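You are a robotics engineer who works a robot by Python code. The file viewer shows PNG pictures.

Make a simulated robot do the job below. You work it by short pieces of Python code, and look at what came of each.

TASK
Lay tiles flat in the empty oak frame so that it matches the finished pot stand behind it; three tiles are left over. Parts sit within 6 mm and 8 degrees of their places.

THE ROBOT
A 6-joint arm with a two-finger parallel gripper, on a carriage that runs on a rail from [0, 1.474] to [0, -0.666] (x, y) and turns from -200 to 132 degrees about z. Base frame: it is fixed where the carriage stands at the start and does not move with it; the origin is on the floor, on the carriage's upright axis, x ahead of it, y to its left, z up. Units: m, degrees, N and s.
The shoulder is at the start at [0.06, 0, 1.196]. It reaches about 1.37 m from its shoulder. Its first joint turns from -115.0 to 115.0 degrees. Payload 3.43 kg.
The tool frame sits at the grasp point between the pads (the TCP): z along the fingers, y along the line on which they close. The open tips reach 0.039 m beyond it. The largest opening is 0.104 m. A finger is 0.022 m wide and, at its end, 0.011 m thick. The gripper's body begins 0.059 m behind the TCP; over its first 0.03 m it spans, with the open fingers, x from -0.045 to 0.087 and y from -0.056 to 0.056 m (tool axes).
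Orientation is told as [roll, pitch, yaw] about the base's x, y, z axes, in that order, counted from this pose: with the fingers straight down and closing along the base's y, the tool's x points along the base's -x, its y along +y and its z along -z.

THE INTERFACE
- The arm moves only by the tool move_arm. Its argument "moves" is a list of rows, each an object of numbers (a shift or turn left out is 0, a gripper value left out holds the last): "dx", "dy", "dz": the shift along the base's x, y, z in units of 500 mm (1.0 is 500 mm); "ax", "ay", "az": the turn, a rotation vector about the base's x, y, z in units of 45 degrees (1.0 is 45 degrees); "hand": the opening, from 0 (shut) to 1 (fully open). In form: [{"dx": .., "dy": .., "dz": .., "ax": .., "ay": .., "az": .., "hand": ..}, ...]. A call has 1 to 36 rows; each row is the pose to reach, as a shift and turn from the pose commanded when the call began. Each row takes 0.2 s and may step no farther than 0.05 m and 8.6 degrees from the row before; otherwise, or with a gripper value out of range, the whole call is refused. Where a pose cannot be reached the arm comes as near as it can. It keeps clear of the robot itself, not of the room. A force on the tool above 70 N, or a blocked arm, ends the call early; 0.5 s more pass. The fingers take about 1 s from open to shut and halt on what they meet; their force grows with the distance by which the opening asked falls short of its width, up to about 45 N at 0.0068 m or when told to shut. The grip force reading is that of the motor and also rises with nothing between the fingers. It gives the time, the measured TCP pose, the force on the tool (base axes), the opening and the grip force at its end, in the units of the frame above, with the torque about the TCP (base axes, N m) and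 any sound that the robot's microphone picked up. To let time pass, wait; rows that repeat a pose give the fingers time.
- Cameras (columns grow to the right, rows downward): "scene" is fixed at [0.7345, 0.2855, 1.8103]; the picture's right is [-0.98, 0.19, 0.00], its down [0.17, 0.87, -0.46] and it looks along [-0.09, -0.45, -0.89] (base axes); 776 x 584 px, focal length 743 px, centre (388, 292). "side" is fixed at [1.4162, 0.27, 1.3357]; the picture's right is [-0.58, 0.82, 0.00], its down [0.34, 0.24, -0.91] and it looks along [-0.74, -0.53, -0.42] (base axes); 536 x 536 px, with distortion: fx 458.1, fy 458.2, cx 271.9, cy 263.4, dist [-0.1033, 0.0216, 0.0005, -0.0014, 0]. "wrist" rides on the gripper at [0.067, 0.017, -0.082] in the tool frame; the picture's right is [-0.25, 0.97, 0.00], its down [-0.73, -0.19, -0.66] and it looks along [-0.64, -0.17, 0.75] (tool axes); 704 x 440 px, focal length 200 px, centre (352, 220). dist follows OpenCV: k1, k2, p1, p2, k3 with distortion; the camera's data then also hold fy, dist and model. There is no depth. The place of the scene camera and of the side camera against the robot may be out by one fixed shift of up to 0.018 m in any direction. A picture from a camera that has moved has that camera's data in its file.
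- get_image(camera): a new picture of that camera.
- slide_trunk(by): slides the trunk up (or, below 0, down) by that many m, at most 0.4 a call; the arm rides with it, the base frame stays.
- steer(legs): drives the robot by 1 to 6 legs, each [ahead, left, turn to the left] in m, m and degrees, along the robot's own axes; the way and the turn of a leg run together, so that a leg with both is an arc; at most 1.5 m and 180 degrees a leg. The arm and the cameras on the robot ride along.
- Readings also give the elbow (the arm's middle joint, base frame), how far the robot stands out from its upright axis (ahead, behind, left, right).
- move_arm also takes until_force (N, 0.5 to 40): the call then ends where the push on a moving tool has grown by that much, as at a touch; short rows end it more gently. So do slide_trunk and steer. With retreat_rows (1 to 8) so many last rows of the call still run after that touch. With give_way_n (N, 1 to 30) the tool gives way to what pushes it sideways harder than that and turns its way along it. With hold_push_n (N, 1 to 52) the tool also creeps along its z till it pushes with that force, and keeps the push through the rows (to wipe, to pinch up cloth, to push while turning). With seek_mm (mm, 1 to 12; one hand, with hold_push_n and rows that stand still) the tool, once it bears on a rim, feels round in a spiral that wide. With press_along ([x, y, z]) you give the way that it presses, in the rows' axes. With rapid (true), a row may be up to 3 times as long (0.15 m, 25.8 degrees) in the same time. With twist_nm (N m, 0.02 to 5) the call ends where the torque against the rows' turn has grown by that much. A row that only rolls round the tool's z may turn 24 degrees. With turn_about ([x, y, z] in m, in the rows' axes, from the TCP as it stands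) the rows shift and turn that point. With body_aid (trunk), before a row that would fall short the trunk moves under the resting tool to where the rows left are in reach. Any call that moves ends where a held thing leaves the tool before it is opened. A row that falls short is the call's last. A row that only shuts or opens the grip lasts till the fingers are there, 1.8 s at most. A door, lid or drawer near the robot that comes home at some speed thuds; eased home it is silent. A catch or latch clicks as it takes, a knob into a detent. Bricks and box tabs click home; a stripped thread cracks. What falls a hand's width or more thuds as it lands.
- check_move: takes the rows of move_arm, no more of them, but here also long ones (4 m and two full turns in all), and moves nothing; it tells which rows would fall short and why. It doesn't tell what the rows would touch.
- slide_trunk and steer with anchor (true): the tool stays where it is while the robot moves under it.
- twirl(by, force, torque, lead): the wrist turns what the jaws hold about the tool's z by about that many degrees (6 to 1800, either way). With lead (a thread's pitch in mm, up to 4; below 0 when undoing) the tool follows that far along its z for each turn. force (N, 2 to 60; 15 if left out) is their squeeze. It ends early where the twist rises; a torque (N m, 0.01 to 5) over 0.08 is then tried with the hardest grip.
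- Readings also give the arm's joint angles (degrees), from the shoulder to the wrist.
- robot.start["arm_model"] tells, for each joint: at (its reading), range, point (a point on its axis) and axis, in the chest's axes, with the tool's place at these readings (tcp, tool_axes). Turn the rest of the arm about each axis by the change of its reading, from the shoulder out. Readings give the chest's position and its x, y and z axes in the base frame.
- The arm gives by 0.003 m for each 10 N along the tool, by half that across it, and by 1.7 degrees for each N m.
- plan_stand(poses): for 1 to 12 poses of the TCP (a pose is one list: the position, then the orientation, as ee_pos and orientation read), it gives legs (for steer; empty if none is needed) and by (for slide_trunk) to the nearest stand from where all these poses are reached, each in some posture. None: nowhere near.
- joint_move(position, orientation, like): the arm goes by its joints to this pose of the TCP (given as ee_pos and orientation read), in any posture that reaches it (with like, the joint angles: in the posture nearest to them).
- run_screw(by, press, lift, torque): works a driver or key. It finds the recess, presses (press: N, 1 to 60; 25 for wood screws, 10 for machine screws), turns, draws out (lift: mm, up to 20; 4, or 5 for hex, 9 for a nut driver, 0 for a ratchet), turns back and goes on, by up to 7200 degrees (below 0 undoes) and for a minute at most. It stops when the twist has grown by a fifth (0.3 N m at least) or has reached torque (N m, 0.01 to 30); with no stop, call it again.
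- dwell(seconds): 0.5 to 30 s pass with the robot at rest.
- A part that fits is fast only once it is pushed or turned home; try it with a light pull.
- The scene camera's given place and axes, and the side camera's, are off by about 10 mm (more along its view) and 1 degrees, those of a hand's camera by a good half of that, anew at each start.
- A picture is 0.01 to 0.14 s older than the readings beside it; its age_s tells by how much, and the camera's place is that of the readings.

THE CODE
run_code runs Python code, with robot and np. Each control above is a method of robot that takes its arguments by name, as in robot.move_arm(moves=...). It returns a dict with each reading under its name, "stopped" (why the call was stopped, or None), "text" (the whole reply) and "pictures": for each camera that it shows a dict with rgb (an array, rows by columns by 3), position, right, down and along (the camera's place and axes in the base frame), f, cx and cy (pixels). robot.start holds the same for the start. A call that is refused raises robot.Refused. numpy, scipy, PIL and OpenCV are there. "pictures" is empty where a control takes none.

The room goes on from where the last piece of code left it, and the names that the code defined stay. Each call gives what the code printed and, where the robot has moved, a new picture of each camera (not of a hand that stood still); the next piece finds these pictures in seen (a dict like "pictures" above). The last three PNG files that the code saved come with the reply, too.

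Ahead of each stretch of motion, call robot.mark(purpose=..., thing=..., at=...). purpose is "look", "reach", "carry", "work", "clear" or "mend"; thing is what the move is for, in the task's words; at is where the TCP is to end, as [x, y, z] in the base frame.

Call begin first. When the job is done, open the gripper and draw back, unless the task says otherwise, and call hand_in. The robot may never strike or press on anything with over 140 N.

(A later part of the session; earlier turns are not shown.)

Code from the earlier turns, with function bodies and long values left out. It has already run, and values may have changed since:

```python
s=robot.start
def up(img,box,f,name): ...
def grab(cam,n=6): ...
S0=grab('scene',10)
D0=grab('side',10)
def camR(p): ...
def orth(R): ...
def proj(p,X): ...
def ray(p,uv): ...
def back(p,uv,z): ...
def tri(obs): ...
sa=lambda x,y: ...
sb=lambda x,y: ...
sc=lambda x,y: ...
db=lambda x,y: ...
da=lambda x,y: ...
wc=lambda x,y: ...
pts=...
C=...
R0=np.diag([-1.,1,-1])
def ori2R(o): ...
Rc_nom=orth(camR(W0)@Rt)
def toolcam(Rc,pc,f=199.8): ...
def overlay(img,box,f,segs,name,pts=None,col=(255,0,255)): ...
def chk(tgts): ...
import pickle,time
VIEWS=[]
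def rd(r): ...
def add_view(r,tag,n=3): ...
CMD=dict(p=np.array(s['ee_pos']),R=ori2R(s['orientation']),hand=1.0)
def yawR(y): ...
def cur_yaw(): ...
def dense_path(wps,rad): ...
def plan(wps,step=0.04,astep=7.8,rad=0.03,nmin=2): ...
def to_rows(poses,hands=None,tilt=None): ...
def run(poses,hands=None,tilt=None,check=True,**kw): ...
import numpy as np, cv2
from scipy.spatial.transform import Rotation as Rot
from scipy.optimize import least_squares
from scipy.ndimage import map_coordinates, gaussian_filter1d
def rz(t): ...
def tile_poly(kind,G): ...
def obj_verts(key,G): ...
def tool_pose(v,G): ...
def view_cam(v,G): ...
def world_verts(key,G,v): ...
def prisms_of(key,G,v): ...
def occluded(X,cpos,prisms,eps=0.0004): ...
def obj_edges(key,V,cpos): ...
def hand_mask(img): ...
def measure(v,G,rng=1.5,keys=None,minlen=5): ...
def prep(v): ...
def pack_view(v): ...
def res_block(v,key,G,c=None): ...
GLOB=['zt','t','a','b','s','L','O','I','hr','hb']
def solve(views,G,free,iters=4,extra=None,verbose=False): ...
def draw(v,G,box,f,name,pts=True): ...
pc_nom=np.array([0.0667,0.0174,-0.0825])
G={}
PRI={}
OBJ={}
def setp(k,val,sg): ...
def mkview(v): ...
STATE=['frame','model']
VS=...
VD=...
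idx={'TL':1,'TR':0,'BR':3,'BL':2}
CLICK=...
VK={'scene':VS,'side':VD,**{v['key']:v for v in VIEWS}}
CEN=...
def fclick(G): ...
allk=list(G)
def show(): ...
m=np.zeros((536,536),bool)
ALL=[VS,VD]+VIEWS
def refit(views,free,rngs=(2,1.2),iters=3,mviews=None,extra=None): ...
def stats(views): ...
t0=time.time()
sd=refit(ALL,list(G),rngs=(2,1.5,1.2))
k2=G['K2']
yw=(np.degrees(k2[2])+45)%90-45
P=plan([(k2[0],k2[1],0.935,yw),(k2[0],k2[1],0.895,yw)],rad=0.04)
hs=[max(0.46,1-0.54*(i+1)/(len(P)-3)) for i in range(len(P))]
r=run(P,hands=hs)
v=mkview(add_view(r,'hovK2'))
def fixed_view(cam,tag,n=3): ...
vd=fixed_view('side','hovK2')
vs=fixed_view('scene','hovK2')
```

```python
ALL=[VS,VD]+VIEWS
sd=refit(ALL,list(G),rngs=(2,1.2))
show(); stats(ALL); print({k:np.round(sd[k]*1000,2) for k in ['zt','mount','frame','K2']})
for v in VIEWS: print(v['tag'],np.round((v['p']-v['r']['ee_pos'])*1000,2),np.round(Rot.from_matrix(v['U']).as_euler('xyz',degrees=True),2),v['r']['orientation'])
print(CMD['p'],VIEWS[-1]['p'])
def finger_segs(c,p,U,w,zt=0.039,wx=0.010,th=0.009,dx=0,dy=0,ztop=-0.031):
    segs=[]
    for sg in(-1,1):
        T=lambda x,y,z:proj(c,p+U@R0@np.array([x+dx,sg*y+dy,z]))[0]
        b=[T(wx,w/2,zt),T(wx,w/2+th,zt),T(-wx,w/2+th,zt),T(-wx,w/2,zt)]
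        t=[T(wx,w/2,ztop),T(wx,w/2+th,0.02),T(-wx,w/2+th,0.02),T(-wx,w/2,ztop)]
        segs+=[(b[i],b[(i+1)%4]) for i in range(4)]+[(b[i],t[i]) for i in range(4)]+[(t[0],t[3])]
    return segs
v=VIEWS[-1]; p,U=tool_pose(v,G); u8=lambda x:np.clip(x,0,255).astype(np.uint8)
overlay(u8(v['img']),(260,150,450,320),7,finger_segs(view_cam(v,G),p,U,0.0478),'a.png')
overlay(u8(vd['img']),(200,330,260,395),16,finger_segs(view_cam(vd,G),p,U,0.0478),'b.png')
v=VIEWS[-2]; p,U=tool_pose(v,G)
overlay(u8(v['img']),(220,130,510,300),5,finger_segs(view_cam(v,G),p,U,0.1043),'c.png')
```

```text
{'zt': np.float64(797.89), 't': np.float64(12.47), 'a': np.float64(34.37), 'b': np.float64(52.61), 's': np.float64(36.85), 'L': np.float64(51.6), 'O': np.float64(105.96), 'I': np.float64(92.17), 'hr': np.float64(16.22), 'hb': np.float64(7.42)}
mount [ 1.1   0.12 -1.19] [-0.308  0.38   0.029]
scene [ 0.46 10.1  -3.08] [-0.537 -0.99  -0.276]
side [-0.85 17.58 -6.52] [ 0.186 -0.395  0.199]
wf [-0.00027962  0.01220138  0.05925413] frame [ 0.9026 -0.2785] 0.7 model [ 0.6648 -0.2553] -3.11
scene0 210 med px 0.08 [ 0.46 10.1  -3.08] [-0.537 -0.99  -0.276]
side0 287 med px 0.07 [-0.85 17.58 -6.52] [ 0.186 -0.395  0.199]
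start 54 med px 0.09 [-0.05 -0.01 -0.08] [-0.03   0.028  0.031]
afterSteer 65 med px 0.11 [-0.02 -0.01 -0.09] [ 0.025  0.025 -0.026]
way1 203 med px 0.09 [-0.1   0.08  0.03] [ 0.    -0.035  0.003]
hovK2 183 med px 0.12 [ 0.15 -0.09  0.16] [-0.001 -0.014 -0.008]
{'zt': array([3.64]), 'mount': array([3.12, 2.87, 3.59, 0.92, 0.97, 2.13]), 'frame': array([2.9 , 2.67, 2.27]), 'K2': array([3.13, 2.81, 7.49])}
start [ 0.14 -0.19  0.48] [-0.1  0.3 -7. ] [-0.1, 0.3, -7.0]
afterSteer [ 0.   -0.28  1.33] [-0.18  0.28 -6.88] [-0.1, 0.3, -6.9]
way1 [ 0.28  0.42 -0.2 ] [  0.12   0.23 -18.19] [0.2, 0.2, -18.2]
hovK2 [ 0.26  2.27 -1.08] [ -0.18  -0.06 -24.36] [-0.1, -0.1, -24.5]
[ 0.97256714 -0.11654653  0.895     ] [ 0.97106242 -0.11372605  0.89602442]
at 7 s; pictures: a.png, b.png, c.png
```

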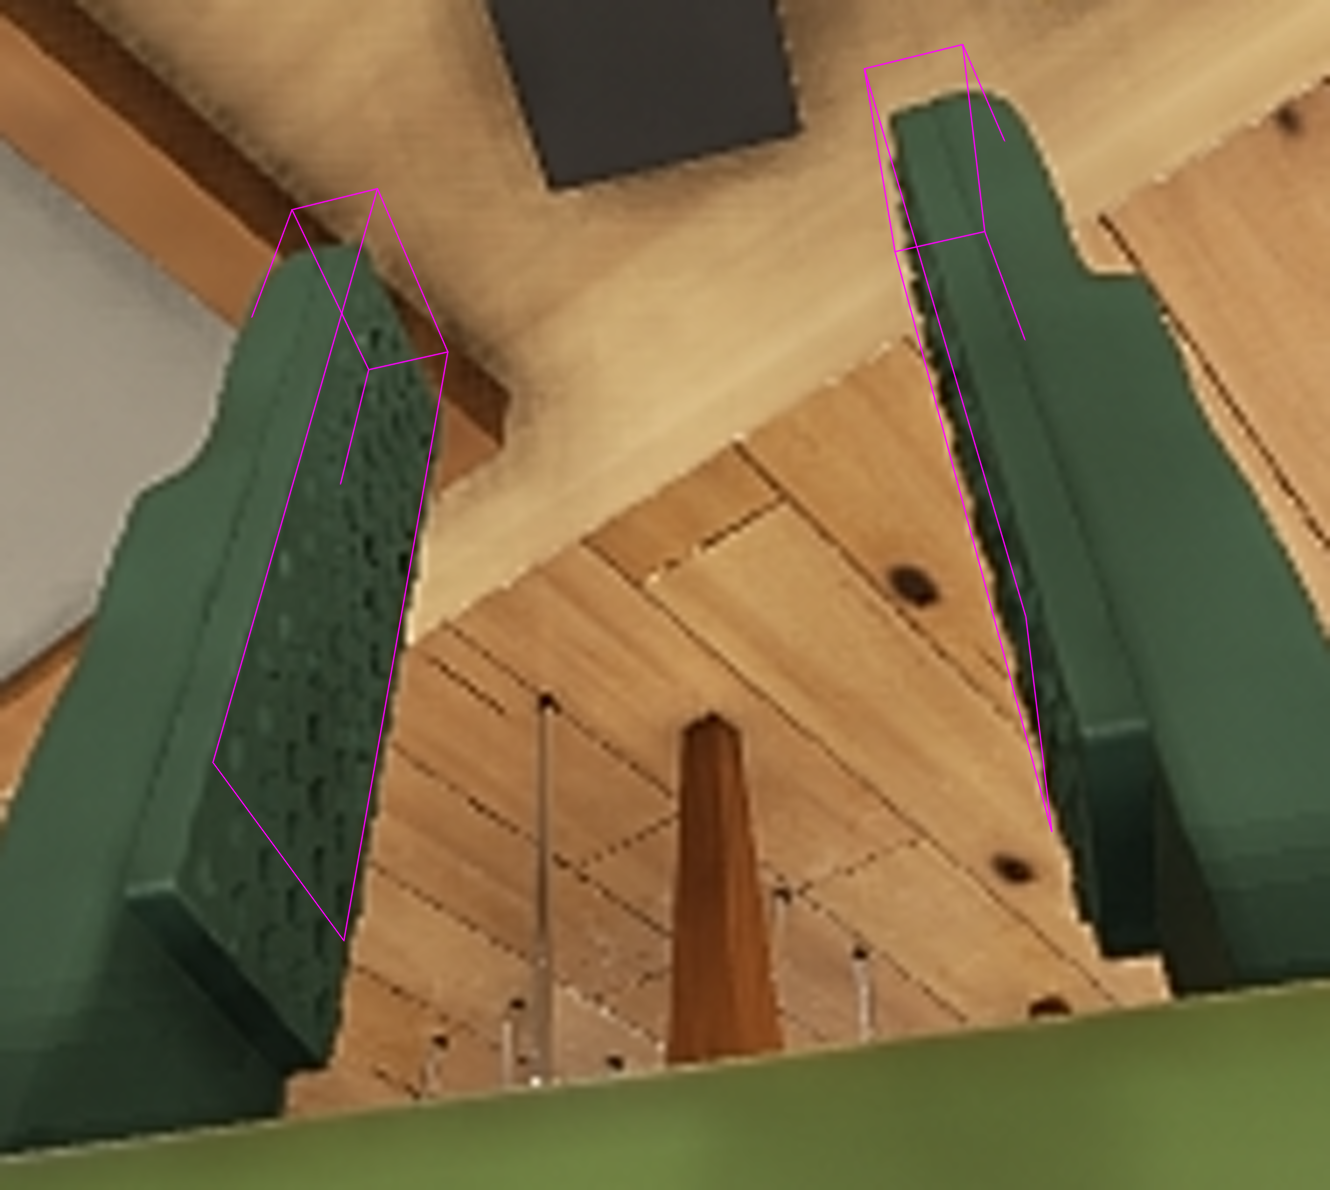

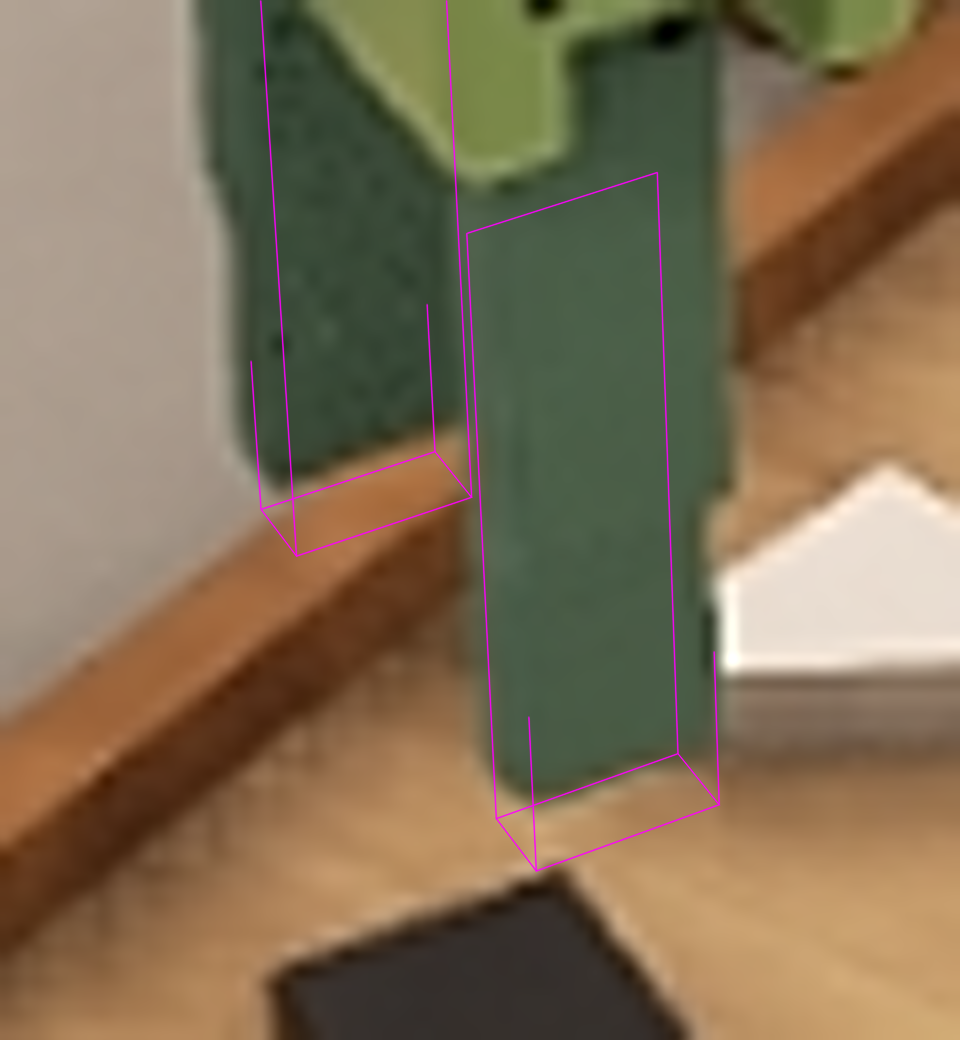

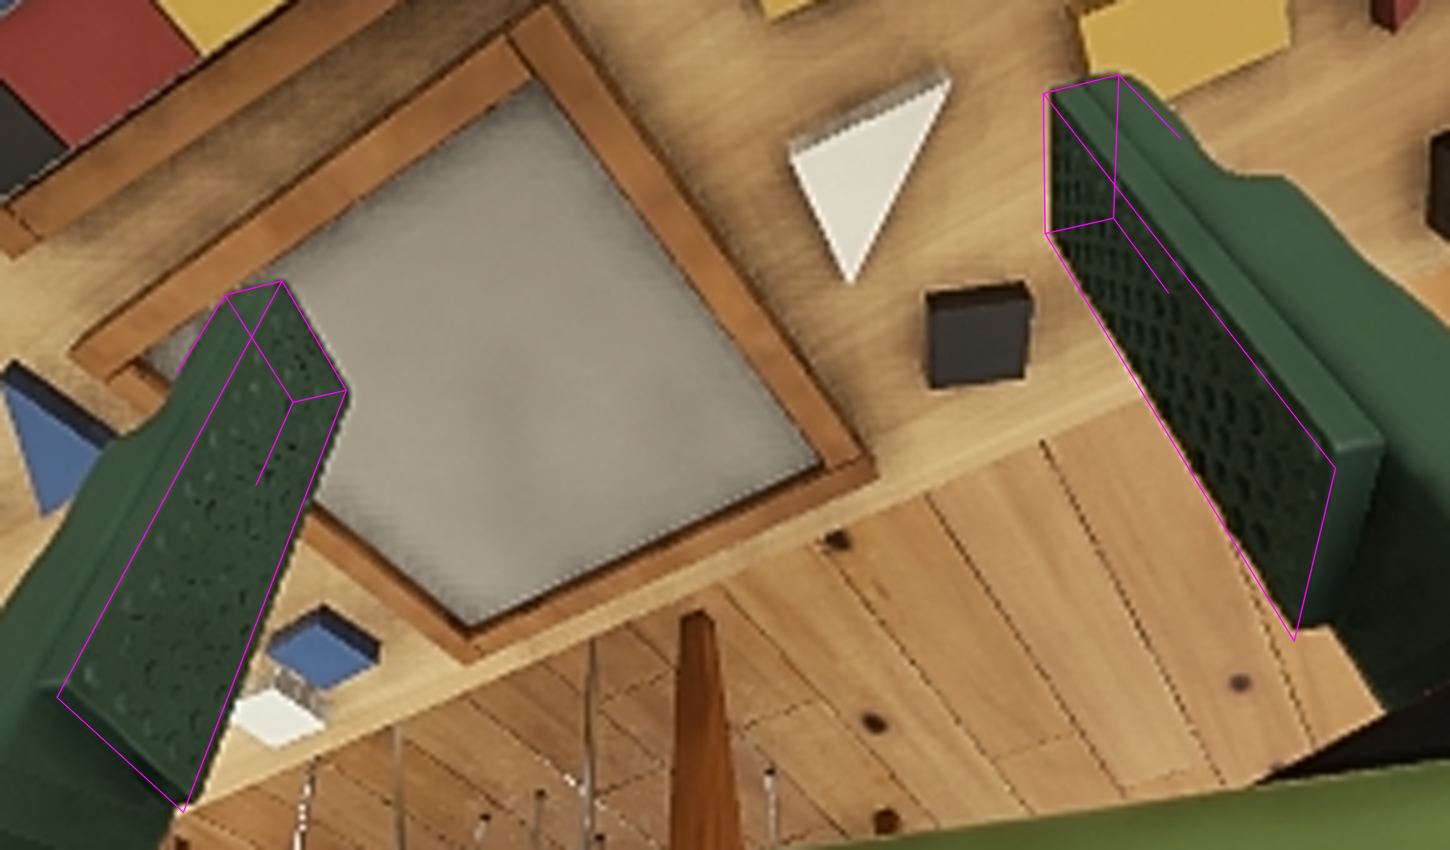

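```python
print(r['pictures'].keys())
def cam2tcp(c):
    Rt_=orth(camR(c)).T@Rc_nom; return c['position']-Rt_@pc_nom, np.round(Rot.from_matrix(Rt_@R0.T).as_euler('xyz',degrees=True),2)
if 'wrist' in r['pictures']: print('reply',cam2tcp(r['pictures']['wrist']))
print('seen',cam2tcp(seen['wrist']))
print('now',cam2tcp(robot.get_image(camera='wrist')['pictures']['wrist']))
am=s['arm_model']
def fk(q,chest):
    T=np.eye(4)
    for i in range(7):
        ax=np.array(am['axis'][i],float)
        if np.linalg.norm(ax)<.5: continue
        Rm=Rot.from_rotvec(ax/np.linalg.norm(ax)*np.radians(q[i]-am['at'][i])).as_matrix(); pt=np.array(am['point'][i])
        A=np.eye(4); A[:3,:3]=Rm; A[:3,3]=pt-Rm@pt; T=T@A
    return np.array(chest[1]).T@(T[:3,:3]@am['tcp']+T[:3,3])+chest[0]
print('fk',fk(r['joint angles'],(r['chest position'],r['chest axes'])), r['ee_pos'])
print(robot.check_move(moves=[dict(dz=-0.01)]))
```

```text
dict_keys([])
seen (array([ 0.97106242, -0.11372605,  0.89602442]), array([ -0.18,  -0.06, -24.36]))
now (array([ 0.97106242, -0.11372605,  0.89602442]), array([ -0.18,  -0.06, -24.36]))
fk [ 0.96886211 -0.11510419  0.89775757] [0.9708, -0.116, 0.8971]
{'stopped': None, 'text': 'every row is in reach', 'every row is in reach': '', 'pictures': {}}
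at 7 s; pictures: scene, wrist, side
```

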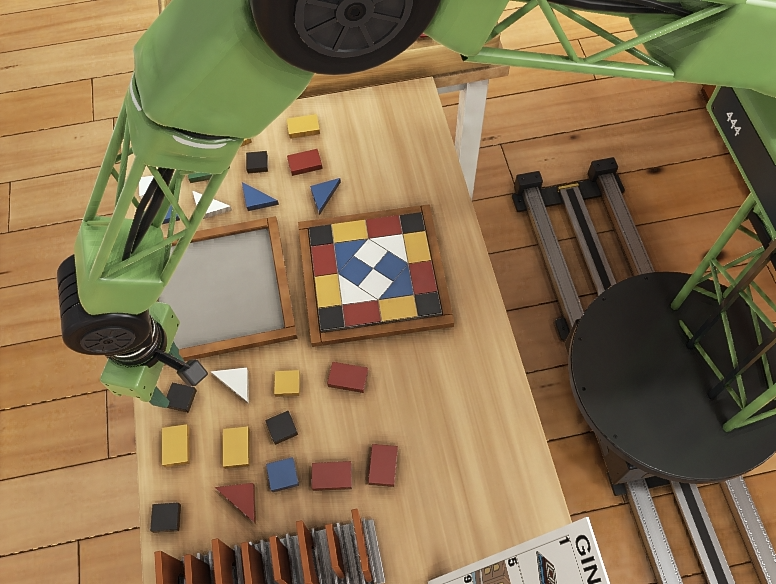

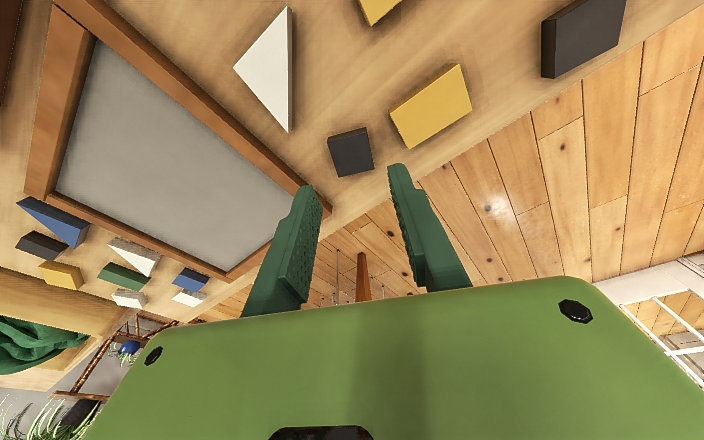

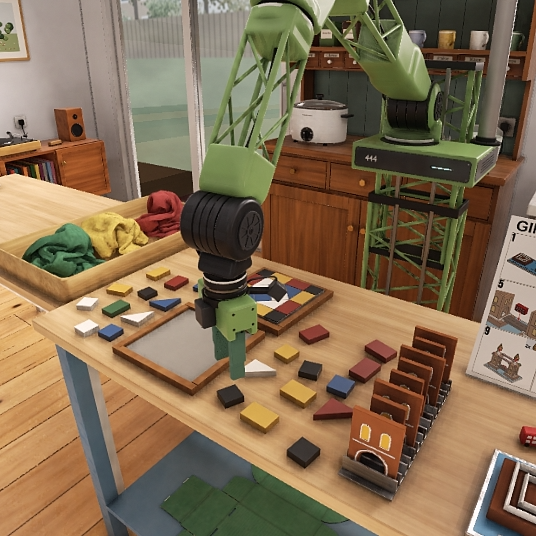

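```python
def edge_meas(v,c,A,B,rng=2.,t0=0.2,t1=0.8,ns=2):
    out=[]
    for ts in np.array_split(np.linspace(t0,t1,12*ns),ns):
        u=proj(c,A+(B-A)*ts[:,None]); d=u[-1]-u[0]; d/=np.linalg.norm(d); nn=np.array([-d[1],d[0]])
        offs=np.arange(-rng-2,rng+2.01,.125); pts=u[:,None,:]+offs[None,:,None]*nn
        prof=np.stack([map_coordinates(v['spl'][ch],[pts[...,1]-.5,pts[...,0]-.5],order=3,prefilter=False).mean(0) for ch in range(3)],1)
        gm=np.linalg.norm(gaussian_filter1d(prof,3.,axis=0,order=1)*8,axis=1); gm2=np.where(np.abs(offs)<=rng,gm,0); q=gm2.argmax()
        o=offs[q]+0.125*0.5*(gm[q-1]-gm[q+1])/(gm[q-1]-2*gm[q]+gm[q+1]-1e-9)
        out.append((ts.mean(),proj(c,A+(B-A)*ts.mean())[0]+np.clip(o,-rng,rng)*nn,nn,gm[q]))
    return out
# finger params: dx,dy,wx,dw,th, tip z per view
def fpt(F,w,zt,sx,sg,outer,z=None):
    return np.array([sx*F[2]+F[0],sg*(w/2+F[3]/2+outer)+F[1],zt if z is None else z])
def fedges(F,w,zt,typ):
    E=[]
    if typ=='wrist':
        for sg in(-1,1):
            E.append((fpt(F,w,zt,1,sg,0.0005),fpt(F,w,zt,1,sg,0.006),1))   # near tip edge
            E.append((fpt(F,w,zt,-1,sg,0,zt-0.01),fpt(F,w,zt,-1,sg,0,zt-0.06),3)) # far pad edge
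            if sg<0 or w>0.06: E.append((fpt(F,w,zt,1,sg,0),fpt(F,w,zt,-1,sg,0),2))
    return E
v3,v2=VIEWS[3],VIEWS[2]
F=np.array([0,0,0.010,0.0005,0.009,0.039,0.030])
def all_edges(F):
    L=[]
    for v,w,zt in((v2,0.1043,F[5]),(v3,0.0478,F[6])):
        p,U=tool_pose(v,G); c=view_cam(v,G)
        for A,B,ns in fedges(F,w,zt,'wrist'): L.append((v,c,p+U@R0@A,p+U@R0@B,ns))
    p,U=tool_pose(v3,G); c=view_cam(vd,G); w=.0478; zt=F[6]; W=lambda A:p+U@R0@A
    L.append((vd,c,W(fpt(F,w,zt,-1,-1,0)),W(fpt(F,w,zt,1,-1,0)),1))
    L.append((vd,c,W(fpt(F,w,zt,-1,1,0,zt-0.003)),W(fpt(F,w,zt,-1,1,0,zt-0.02)),1))
    L.append((vd,c,W(fpt(F,w,zt,-1,-1,0.010,zt-0.003)),W(fpt(F,w,zt,-1,-1,0.010,zt-0.02)),1))
    L.append((vd,c,W(fpt(F,w,zt,1,1,0.010,zt-0.003)),W(fpt(F,w,zt,1,1,0.010,zt-0.015)),1))
    L.append((vd,c,W(fpt(F,w,zt,-1,1,F[4])),W(fpt(F,w,zt,1,1,F[4])),1))
    return L
for it in range(3):
    MM=[edge_meas(v,c,A,B,2.5 if it==0 else 1.5,ns=ns) for v,c,A,B,ns in all_edges(F)]
    def fr(F):
        r=[]
        for (v,c,A,B,ns),M in zip(all_edges(F),MM):
            for t,uv,nn,g in M: r.append((proj(c,A+(B-A)*t)[0]-uv)@nn)
        return np.r_[r,(F[4]-0.009)/0.005]
    so=least_squares(fr,F,x_scale=.001,loss='soft_l1',f_scale=0.3); F=so.x
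print(np.round(F*1000,2),np.round(so.fun,2))
p,U=tool_pose(v3,G)
overlay(u8(v3['img']),(260,150,450,320),7,finger_segs(view_cam(v3,G),p,U,0.0478+F[3],F[6],F[2],F[4],F[0],F[1],F[6]-.07),'a.png')
overlay(u8(vd['img']),(200,330,260,395),16,finger_segs(view_cam(vd,G),p,U,0.0478+F[3],F[6],F[2],F[4],F[0],F[1],F[6]-.07),'b.png')
```

```text
[-0.61  0.45 10.73  0.81 10.29 39.7  29.42] [ 0.25  0.31  0.2   0.26  0.11  0.14  0.12  0.31  0.26  0.22  0.17  0.11
 -0.07 -0.11 -0.1  -0.1  -0.13 -1.22  0.07 -0.45 -0.59 -0.62 -0.15 -0.24
  0.11  0.25 -0.09  0.26]
at 7 s; pictures: a.png, b.png
```

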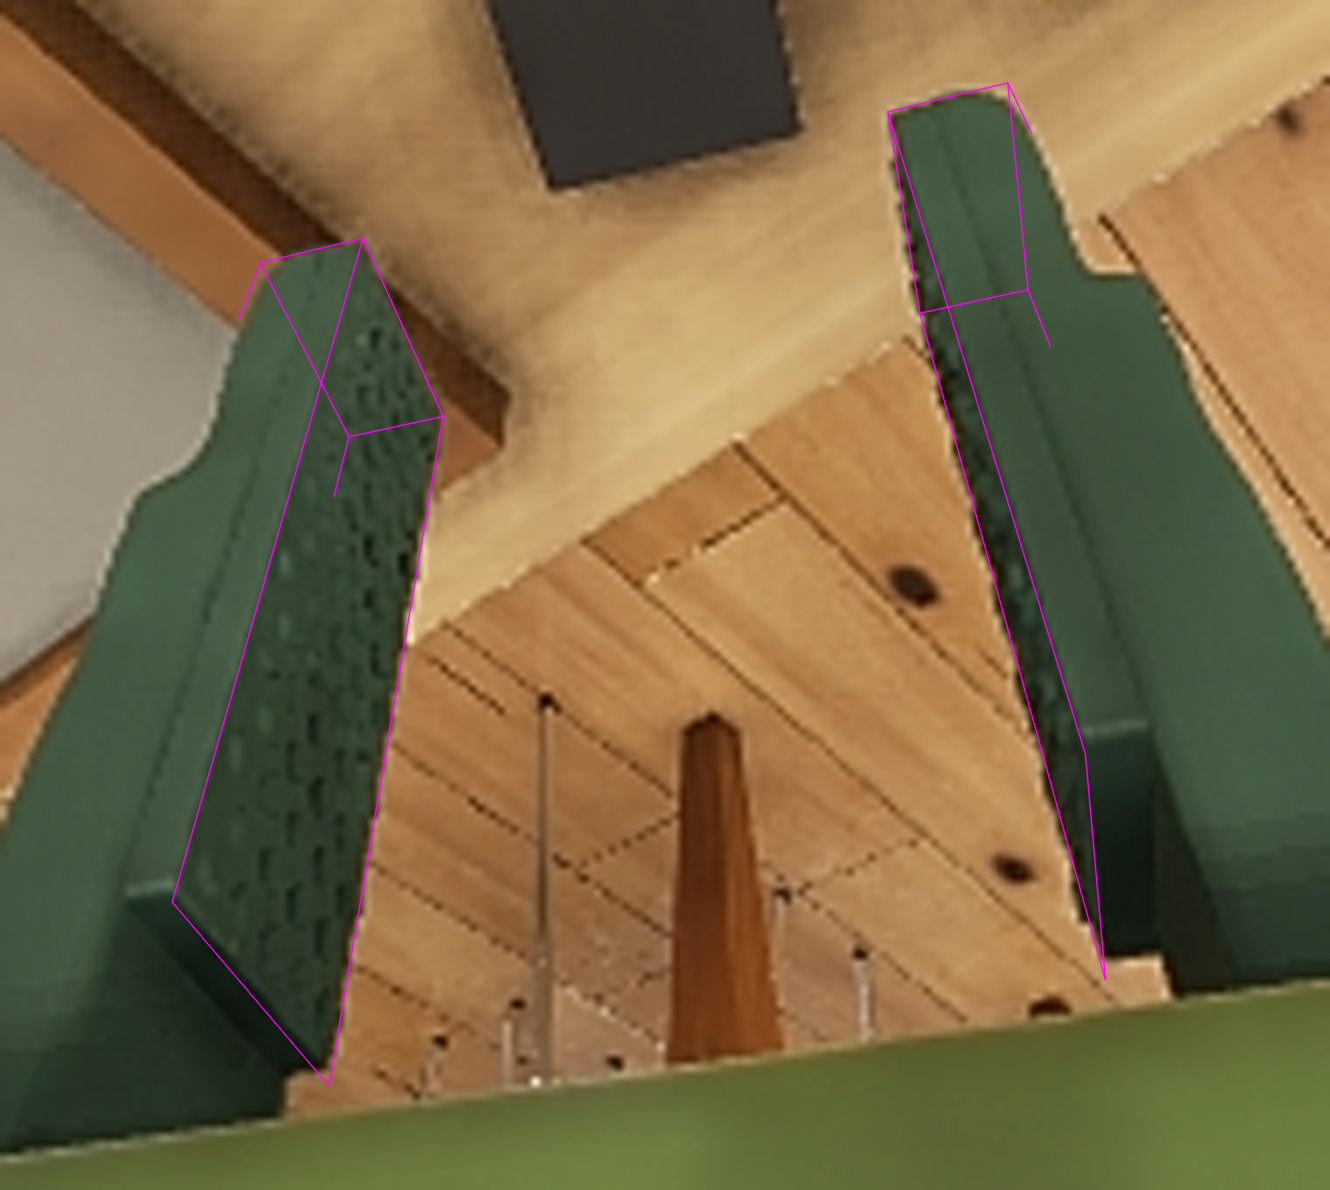

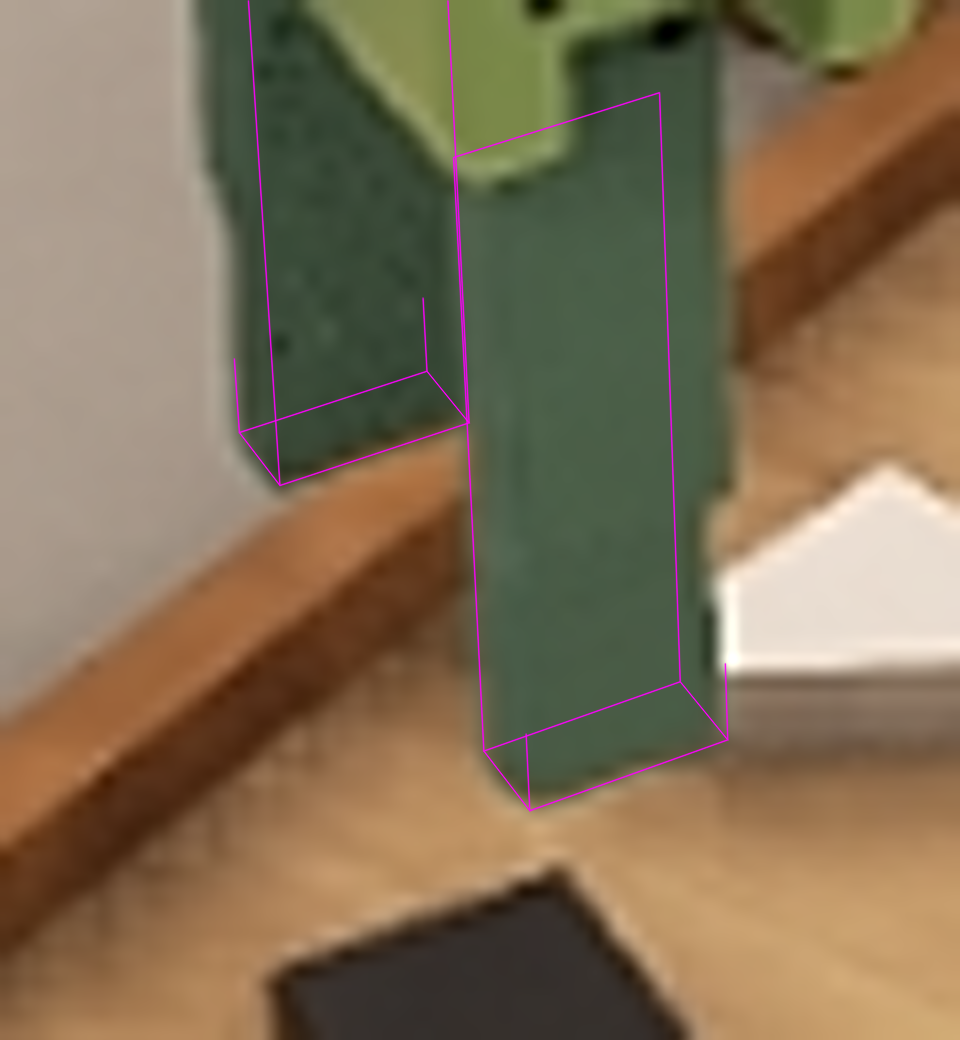

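```python
def tipcam(m,X): return (Rc_nom@Rot.from_rotvec(m[3:]).as_matrix().T)@(X-(pc_nom+m[:3]))
TIPC=tipcam(G['mount'],np.array([F[0],F[1],0.033+(F[5]-0.039)]))
def ffinger(G): return (tipcam(G['mount'],np.array([0,0,0.033]))-TIPC)/0.00025
EXTRA=[(ffinger,['mount'])]
sd=solve(ALL,G,list(G),iters=3,extra=EXTRA); show(); stats(ALL)
def ztip(w): return 0.0287+(w-0.0478)*0.182
def actual(v): 
    p,U=tool_pose(v,G); return p,Rot.from_matrix(U).as_euler('xyz',degrees=True)
TRACK=[]
def track(v):
    p,e=actual(v); d=p-CMD['p']; TRACK.append((CMD['p'].copy(),cur_yaw(),p,e)); print('act',np.round(p,4),'act-cmd mm',np.round(d*1000,2),'ori',np.round(e,2),'dyaw',round(e[2]-cur_yaw(),2),'read-act',np.round((v['r']['ee_pos']-p)*1000,1)); return d
d=track(VIEWS[-1])
k2=G['K2']; yw=(np.degrees(k2[2])+45)%90-45; zg=G['zt'][0]+G['t'][0]-0.004+ztip(0.0344); print(k2,yw,zg)
robot.mark(purpose='reach',thing='black corner tile',at=[float(k2[0]),float(k2[1]),float(zg)])
P=plan([(k2[0]-d[0]*.5,k2[1]-d[1]*.5,zg-d[2]*.5,yw)],step=0.022); print(len(P))
r=run(P); print(r['text'])
v=mkview(add_view(r,'atK2'))
def quick(v,keys=(),rngs=(2.5,1.2)):
    return refit([v],[v['key']]+list(keys),rngs=rngs,iters=2)
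quick(v); stats([v]); track(v)
draw(v,G,(130,0,580,290),3,'a.png')
```

```text
{'zt': np.float64(798.6), 't': np.float64(12.47), 'a': np.float64(34.37), 'b': np.float64(52.6), 's': np.float64(36.85), 'L': np.float64(51.6), 'O': np.float64(105.95), 'I': np.float64(92.18), 'hr': np.float64(16.22), 'hb': np.float64(7.3)}
mount [ 1.7  -0.35 -1.89] [-0.308  0.381  0.008]
scene [-0.43  9.83 -2.44] [-0.538 -0.992 -0.255]
side [-1.75 17.55 -5.83] [ 0.186 -0.395  0.22 ]
wf [-0.00028414  0.01398874  0.06045266] frame [ 0.9019 -0.2786] 0.72 model [ 0.6641 -0.2556] -3.09
scene0 210 med px 0.08 [-0.43  9.83 -2.44] [-0.538 -0.992 -0.255]
side0 287 med px 0.07 [-1.75 17.55 -5.83] [ 0.186 -0.395  0.22 ]
start 54 med px 0.09 [-0.06 -0.01 -0.08] [-0.03   0.031  0.03 ]
afterSteer 65 med px 0.11 [-0.02 -0.   -0.1 ] [ 0.025  0.025 -0.026]
way1 203 med px 0.09 [-0.09  0.09  0.02] [ 0.001 -0.037  0.003]
hovK2 183 med px 0.12 [ 0.15 -0.11  0.17] [-0.001 -0.015 -0.007]
act [ 0.9712 -0.1138  0.8962] act-cmd mm [-1.35  2.71  1.19] ori [ -0.17  -0.08 -24.36] dyaw 0.08 read-act [-0.4 -2.2  0.9]
[ 0.97195527 -0.11521022 -0.42661144] -24.443034771074228 0.8333303764299762
6
t: 8.8
ee_pos: [0.9725, -0.1169, 0.8332]
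orientation: [-0.1, -0.1, -24.5]
wrist_force: [-0.1, 0.9, -0.3]
wrist_torque: [0.03, -0.02, 0.01]
gripper_width: 0.0478
grip_force: 0.1
joint angles: [-3.6, 66.5, 0.0, 84.6, -0.3, 28.9, 28.3]
elbow: [0.7092, -0.1335, 1.4285]
joints allow a turn about the tool's z of: [140.0, -200.0]
trunk travel left (down, up): [-0.811, 0.179]
robot x, y, heading: [0.0, -0.1763, 0.2]
stands out: [1.034, 0.267, 1.88, 0.721]
chest position: [-0.0013, -0.175, 1.1962]
chest axes: [[1.0, 0.0014, 0.0], [-0.0014, 1.0, 0.0], [0.0, 0.0, 1.0]]
atK2 83 med px 0.23 [-0.42  1.12 -0.75] [ 0.083  0.098 -0.136]
act [ 0.973  -0.1157  0.8327] act-cmd mm [ 0.33  0.86 -0.04] ori [ -0.15   0.04 -24.37] dyaw 0.08 read-act [-0.5 -1.2  0.5]
at 9 s; pictures: scene, wrist, side, a.png
```

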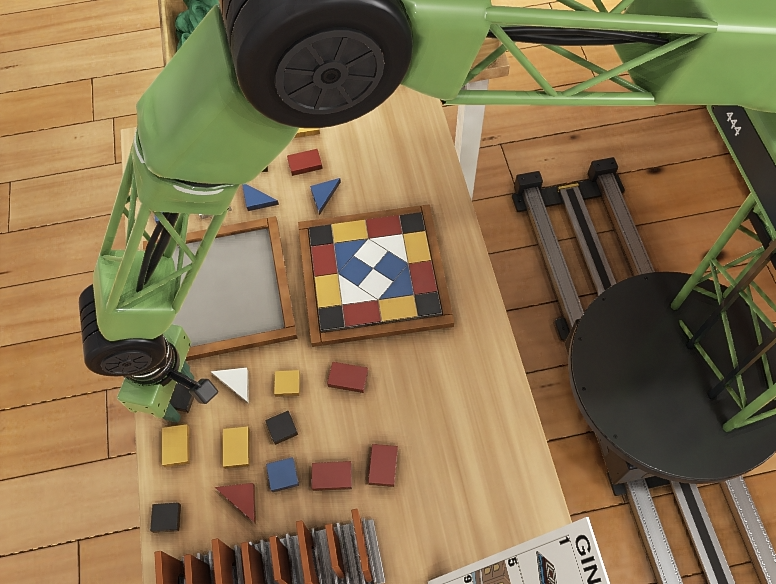

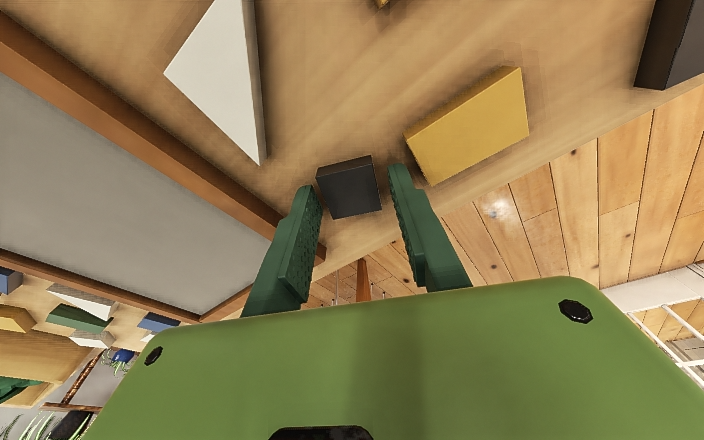

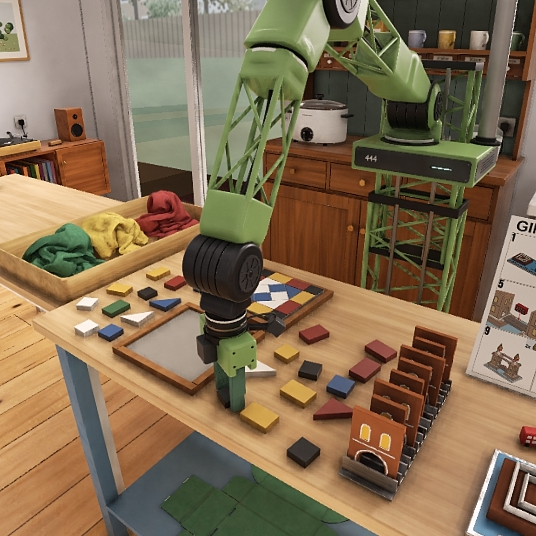

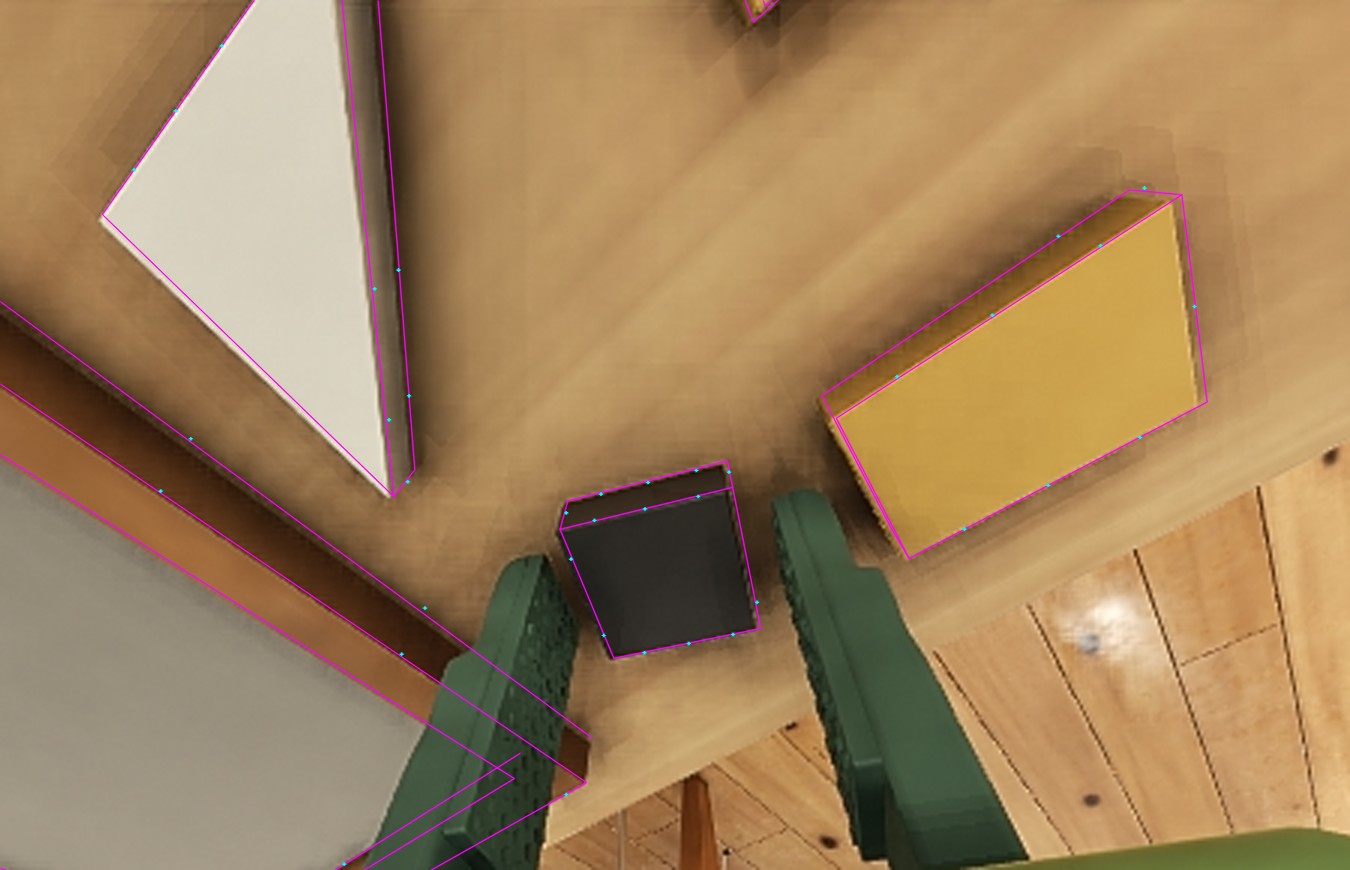

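```python
for v in VIEWS:
    mid=(np.array(v['r']['ee_pos'])-v['p'])/2
    PRI[v['key']]=(np.r_[mid,0,0,0],np.array([.0008]*3+[.0015]*3))
v=VIEWS[-1]
quick(v,rngs=(5,4,3,2,1.2)); stats([v])
ALL=[VS,VD]+VIEWS
sd=refit(ALL,list(G),rngs=(1.5,1.2),extra=EXTRA); show(); stats(ALL)
cmds={'way1':TRACK and np.array([0.8,-0.14,1.02]),'hovK2':TRACK[0][0],'atK2':TRACK[1][0]}
for v in VIEWS:
    p,e=actual(v); print(v['tag'],'read-act',np.round((v['r']['ee_pos']-p)*1000,1),'cam-act',np.round((v['p']-p)*1000,1),'cmd-act',np.round((cmds.get(v['tag'],p)-p)*1000,1),np.round(e,2))
draw(VIEWS[-1],G,(130,0,580,290),3,'a.png'); print(G['K2'],actual(VIEWS[-1]))
```

```text
atK2 97 med px 0.16 [-0.29  2.36 -0.68] [ 0.041  0.084 -0.138]
{'zt': np.float64(799.15), 't': np.float64(12.47), 'a': np.float64(34.33), 'b': np.float64(52.6), 's': np.float64(36.8), 'L': np.float64(51.53), 'O': np.float64(105.88), 'I': np.float64(92.16), 'hr': np.float64(16.32), 'hb': np.float64(7.41)}
mount [ 1.63 -0.14 -1.9 ] [-0.314  0.387  0.212]
scene [ 0.64  8.48 -2.48] [-0.522 -0.993 -0.422]
side [-1.03 14.34 -5.65] [ 0.194 -0.389  0.042]
wf [-0.00027538 -0.01169052  0.03837108] frame [ 0.9013 -0.2796] 0.53 model [ 0.6637 -0.256 ] -3.25
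scene0 210 med px 0.09 [ 0.64  8.48 -2.48] [-0.522 -0.993 -0.422]
side0 287 med px 0.07 [-1.03 14.34 -5.65] [ 0.194 -0.389  0.042]
start 54 med px 0.09 [ 0.    0.13 -0.35] [-0.035 -0.008  0.063]
afterSteer 63 med px 0.11 [ 0.01  0.28 -0.69] [ 0.024 -0.007 -0.022]
way1 202 med px 0.10 [-0.26 -0.85  0.32] [-0.005 -0.035  0.034]
hovK2 184 med px 0.12 [-0.07 -1.63  0.58] [ 0.    -0.007  0.023]
atK2 97 med px 0.12 [-0.54  0.84 -0.21] [ 0.031  0.056 -0.102]
start read-act [-0.1  0.1 -0.1] cam-act [-0.  -0.1  0.3] cmd-act [0. 0. 0.] [-0.13  0.29 -6.94]
afterSteer read-act [-0.   0.  -0.6] cam-act [-0.  -0.3  0.7] cmd-act [0. 0. 0.] [-0.16  0.28 -6.9 ]
way1 read-act [-0.   0.4 -0.1] cam-act [ 0.3  0.8 -0.3] cmd-act [0.6 0.9 0.6] [  0.13   0.19 -18.15]
hovK2 read-act [-0.2 -0.6  0.5] cam-act [ 0.1  1.6 -0.6] cmd-act [ 1.6 -1.2 -1.6] [ -0.17  -0.07 -24.33]
atK2 read-act [-0.3 -0.9 -0. ] cam-act [ 0.5 -0.8  0.2] cmd-act [-0.2 -0.6 -0.5] [-1.800e-01 -2.000e-02 -2.433e+01]
[ 0.9716829  -0.11668221 -0.42830152] (array([ 0.97283987, -0.11598523,  0.83323317]), array([-1.75797842e-01, -1.57316251e-02, -2.43319749e+01]))
at 9 s; pictures: a.png
```

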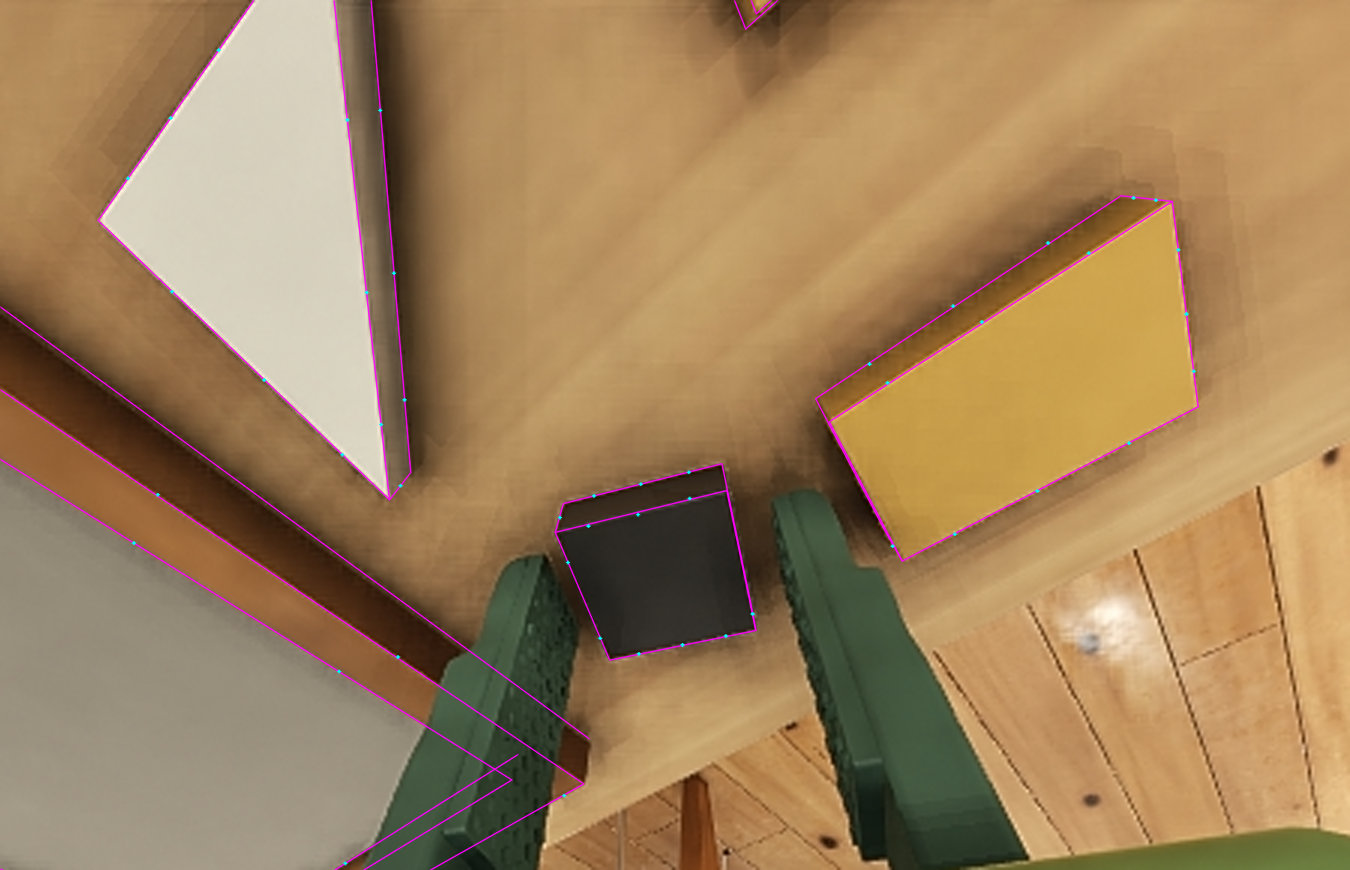

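```python
def sethand(w):
    r=robot.move_arm(moves=[dict(hand=float(w/0.104))]); CMD['hand']=w/0.104; return r
def mk2(r,tag,n=3):
    v=mkview(add_view(r,tag,n))
    PRI[v['key']]=(np.r_[(np.array(r['ee_pos'])-v['p'])*0.75,0,0,0],np.array([.0005]*3+[.0015]*3)); G[v['key']]=PRI[v['key']][0].copy()
    v['cmd']=(CMD['p'].copy(),cur_yaw()); return v
def to_hand(name,v,w):
    key=[k for k in STATE if OBJ[k].get('name')==name][0]
    p,U=tool_pose(v,G); q=G[key]; loc=U.T@(np.array([q[0],q[1],G['zt'][0]+G['t'][0]])-p)
    yaw=np.arctan2(U[1,0],U[0,0]); per=np.pi/2 if OBJ[key]['kind'] in('co','sq') else np.pi
    th=np.round((q[2]-yaw)/per)*per
    hk=name+'h%d'%len(OBJ); OBJ[hk]=dict(kind=OBJ[key]['kind'],on='hand',name=name)
    setp(hk,[loc[0],0,th,loc[2],0,0],[.001,.0004,.01,.0008,.01,.015]); STATE[STATE.index(key)]=hk
    return hk
r=sethand(0.0316); print(rd(r))
hk=to_hand('K2',VIEWS[-1],0.0344); print(G[hk])
# slots in the frame's own axes
def slot_world(u,v_,ang):
    f=G['frame']; return np.r_[f[:2]+rz(f[2])@np.array([u,v_]),np.degrees(f[2])+ang]
cc=0.0729
tg=slot_world(cc,cc,0); print(tg)
zplace=G['zt'][0]+0.008+0.012-G[hk][3]
robot.mark(purpose='carry',thing='black corner tile',at=[float(tg[0]),float(tg[1]),float(zplace)])
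zc=zplace+0.03
P=plan([(CMD['p'][0],CMD['p'][1],zc+0.005,cur_yaw()),(tg[0],tg[1],zc+0.005,tg[2]),(tg[0],tg[1],zplace+0.014,tg[2])],step=0.028,rad=0.02); print(len(P))
r=run(P); print(rd(r))
v=mk2(r,'hovS_K2'); quick(v,[hk],rngs=(4,3,2,1.2)); stats([v]); track(v); print(np.round(G[hk][[0,1,3]]*1000,2),np.degrees(G[hk][[2,4,5]]))
draw(v,G,(130,60,530,320),4,'a.png')
vd=fixed_view('side','hovS_K2'); vd['key0']=v['key']
up(u8(vd['img']),(150,330,250,410),12,'b.png')
```

```text
{'t': 9.9, 'ee_pos': [0.9726, -0.117, 0.8331], 'orientation': [-0.1, -0.1, -24.5], 'wrist_force': [0.9, -0.6, -0.1], 'wrist_torque': [0.01, 0.02, 0.02], 'gripper_width': 0.0345, 'grip_force': 13.1, 'stopped': None}
[-0.00077296  0.         -0.         -0.02161038  0.          0.        ]
[ 0.97351593 -0.20602286  0.52948928]
8
{'t': 12.1, 'ee_pos': [0.9747, -0.2069, 0.8547], 'orientation': [0.1, 0.3, 0.7], 'wrist_force': [-0.4, 0.2, 0.1], 'wrist_torque': [0.01, -0.01, -0.02], 'gripper_width': 0.0345, 'grip_force': 13.4, 'stopped': None}
hovS_K2 111 med px 0.12 [ 0.46 -0.59 -0.36] [ 0.057 -0.063 -0.346]
act [ 0.9741 -0.2065  0.8536] act-cmd mm [ 0.57 -0.46 -1.12] ori [0.03 0.21 0.38] dyaw -0.15 read-act [ 0.6 -0.4  1.1]
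[-8.800e-01 -2.000e-02 -2.116e+01] [-0.35015995 -0.12228415  0.86909472]
at 12 s; pictures: scene, wrist, side, a.png, b.png
```

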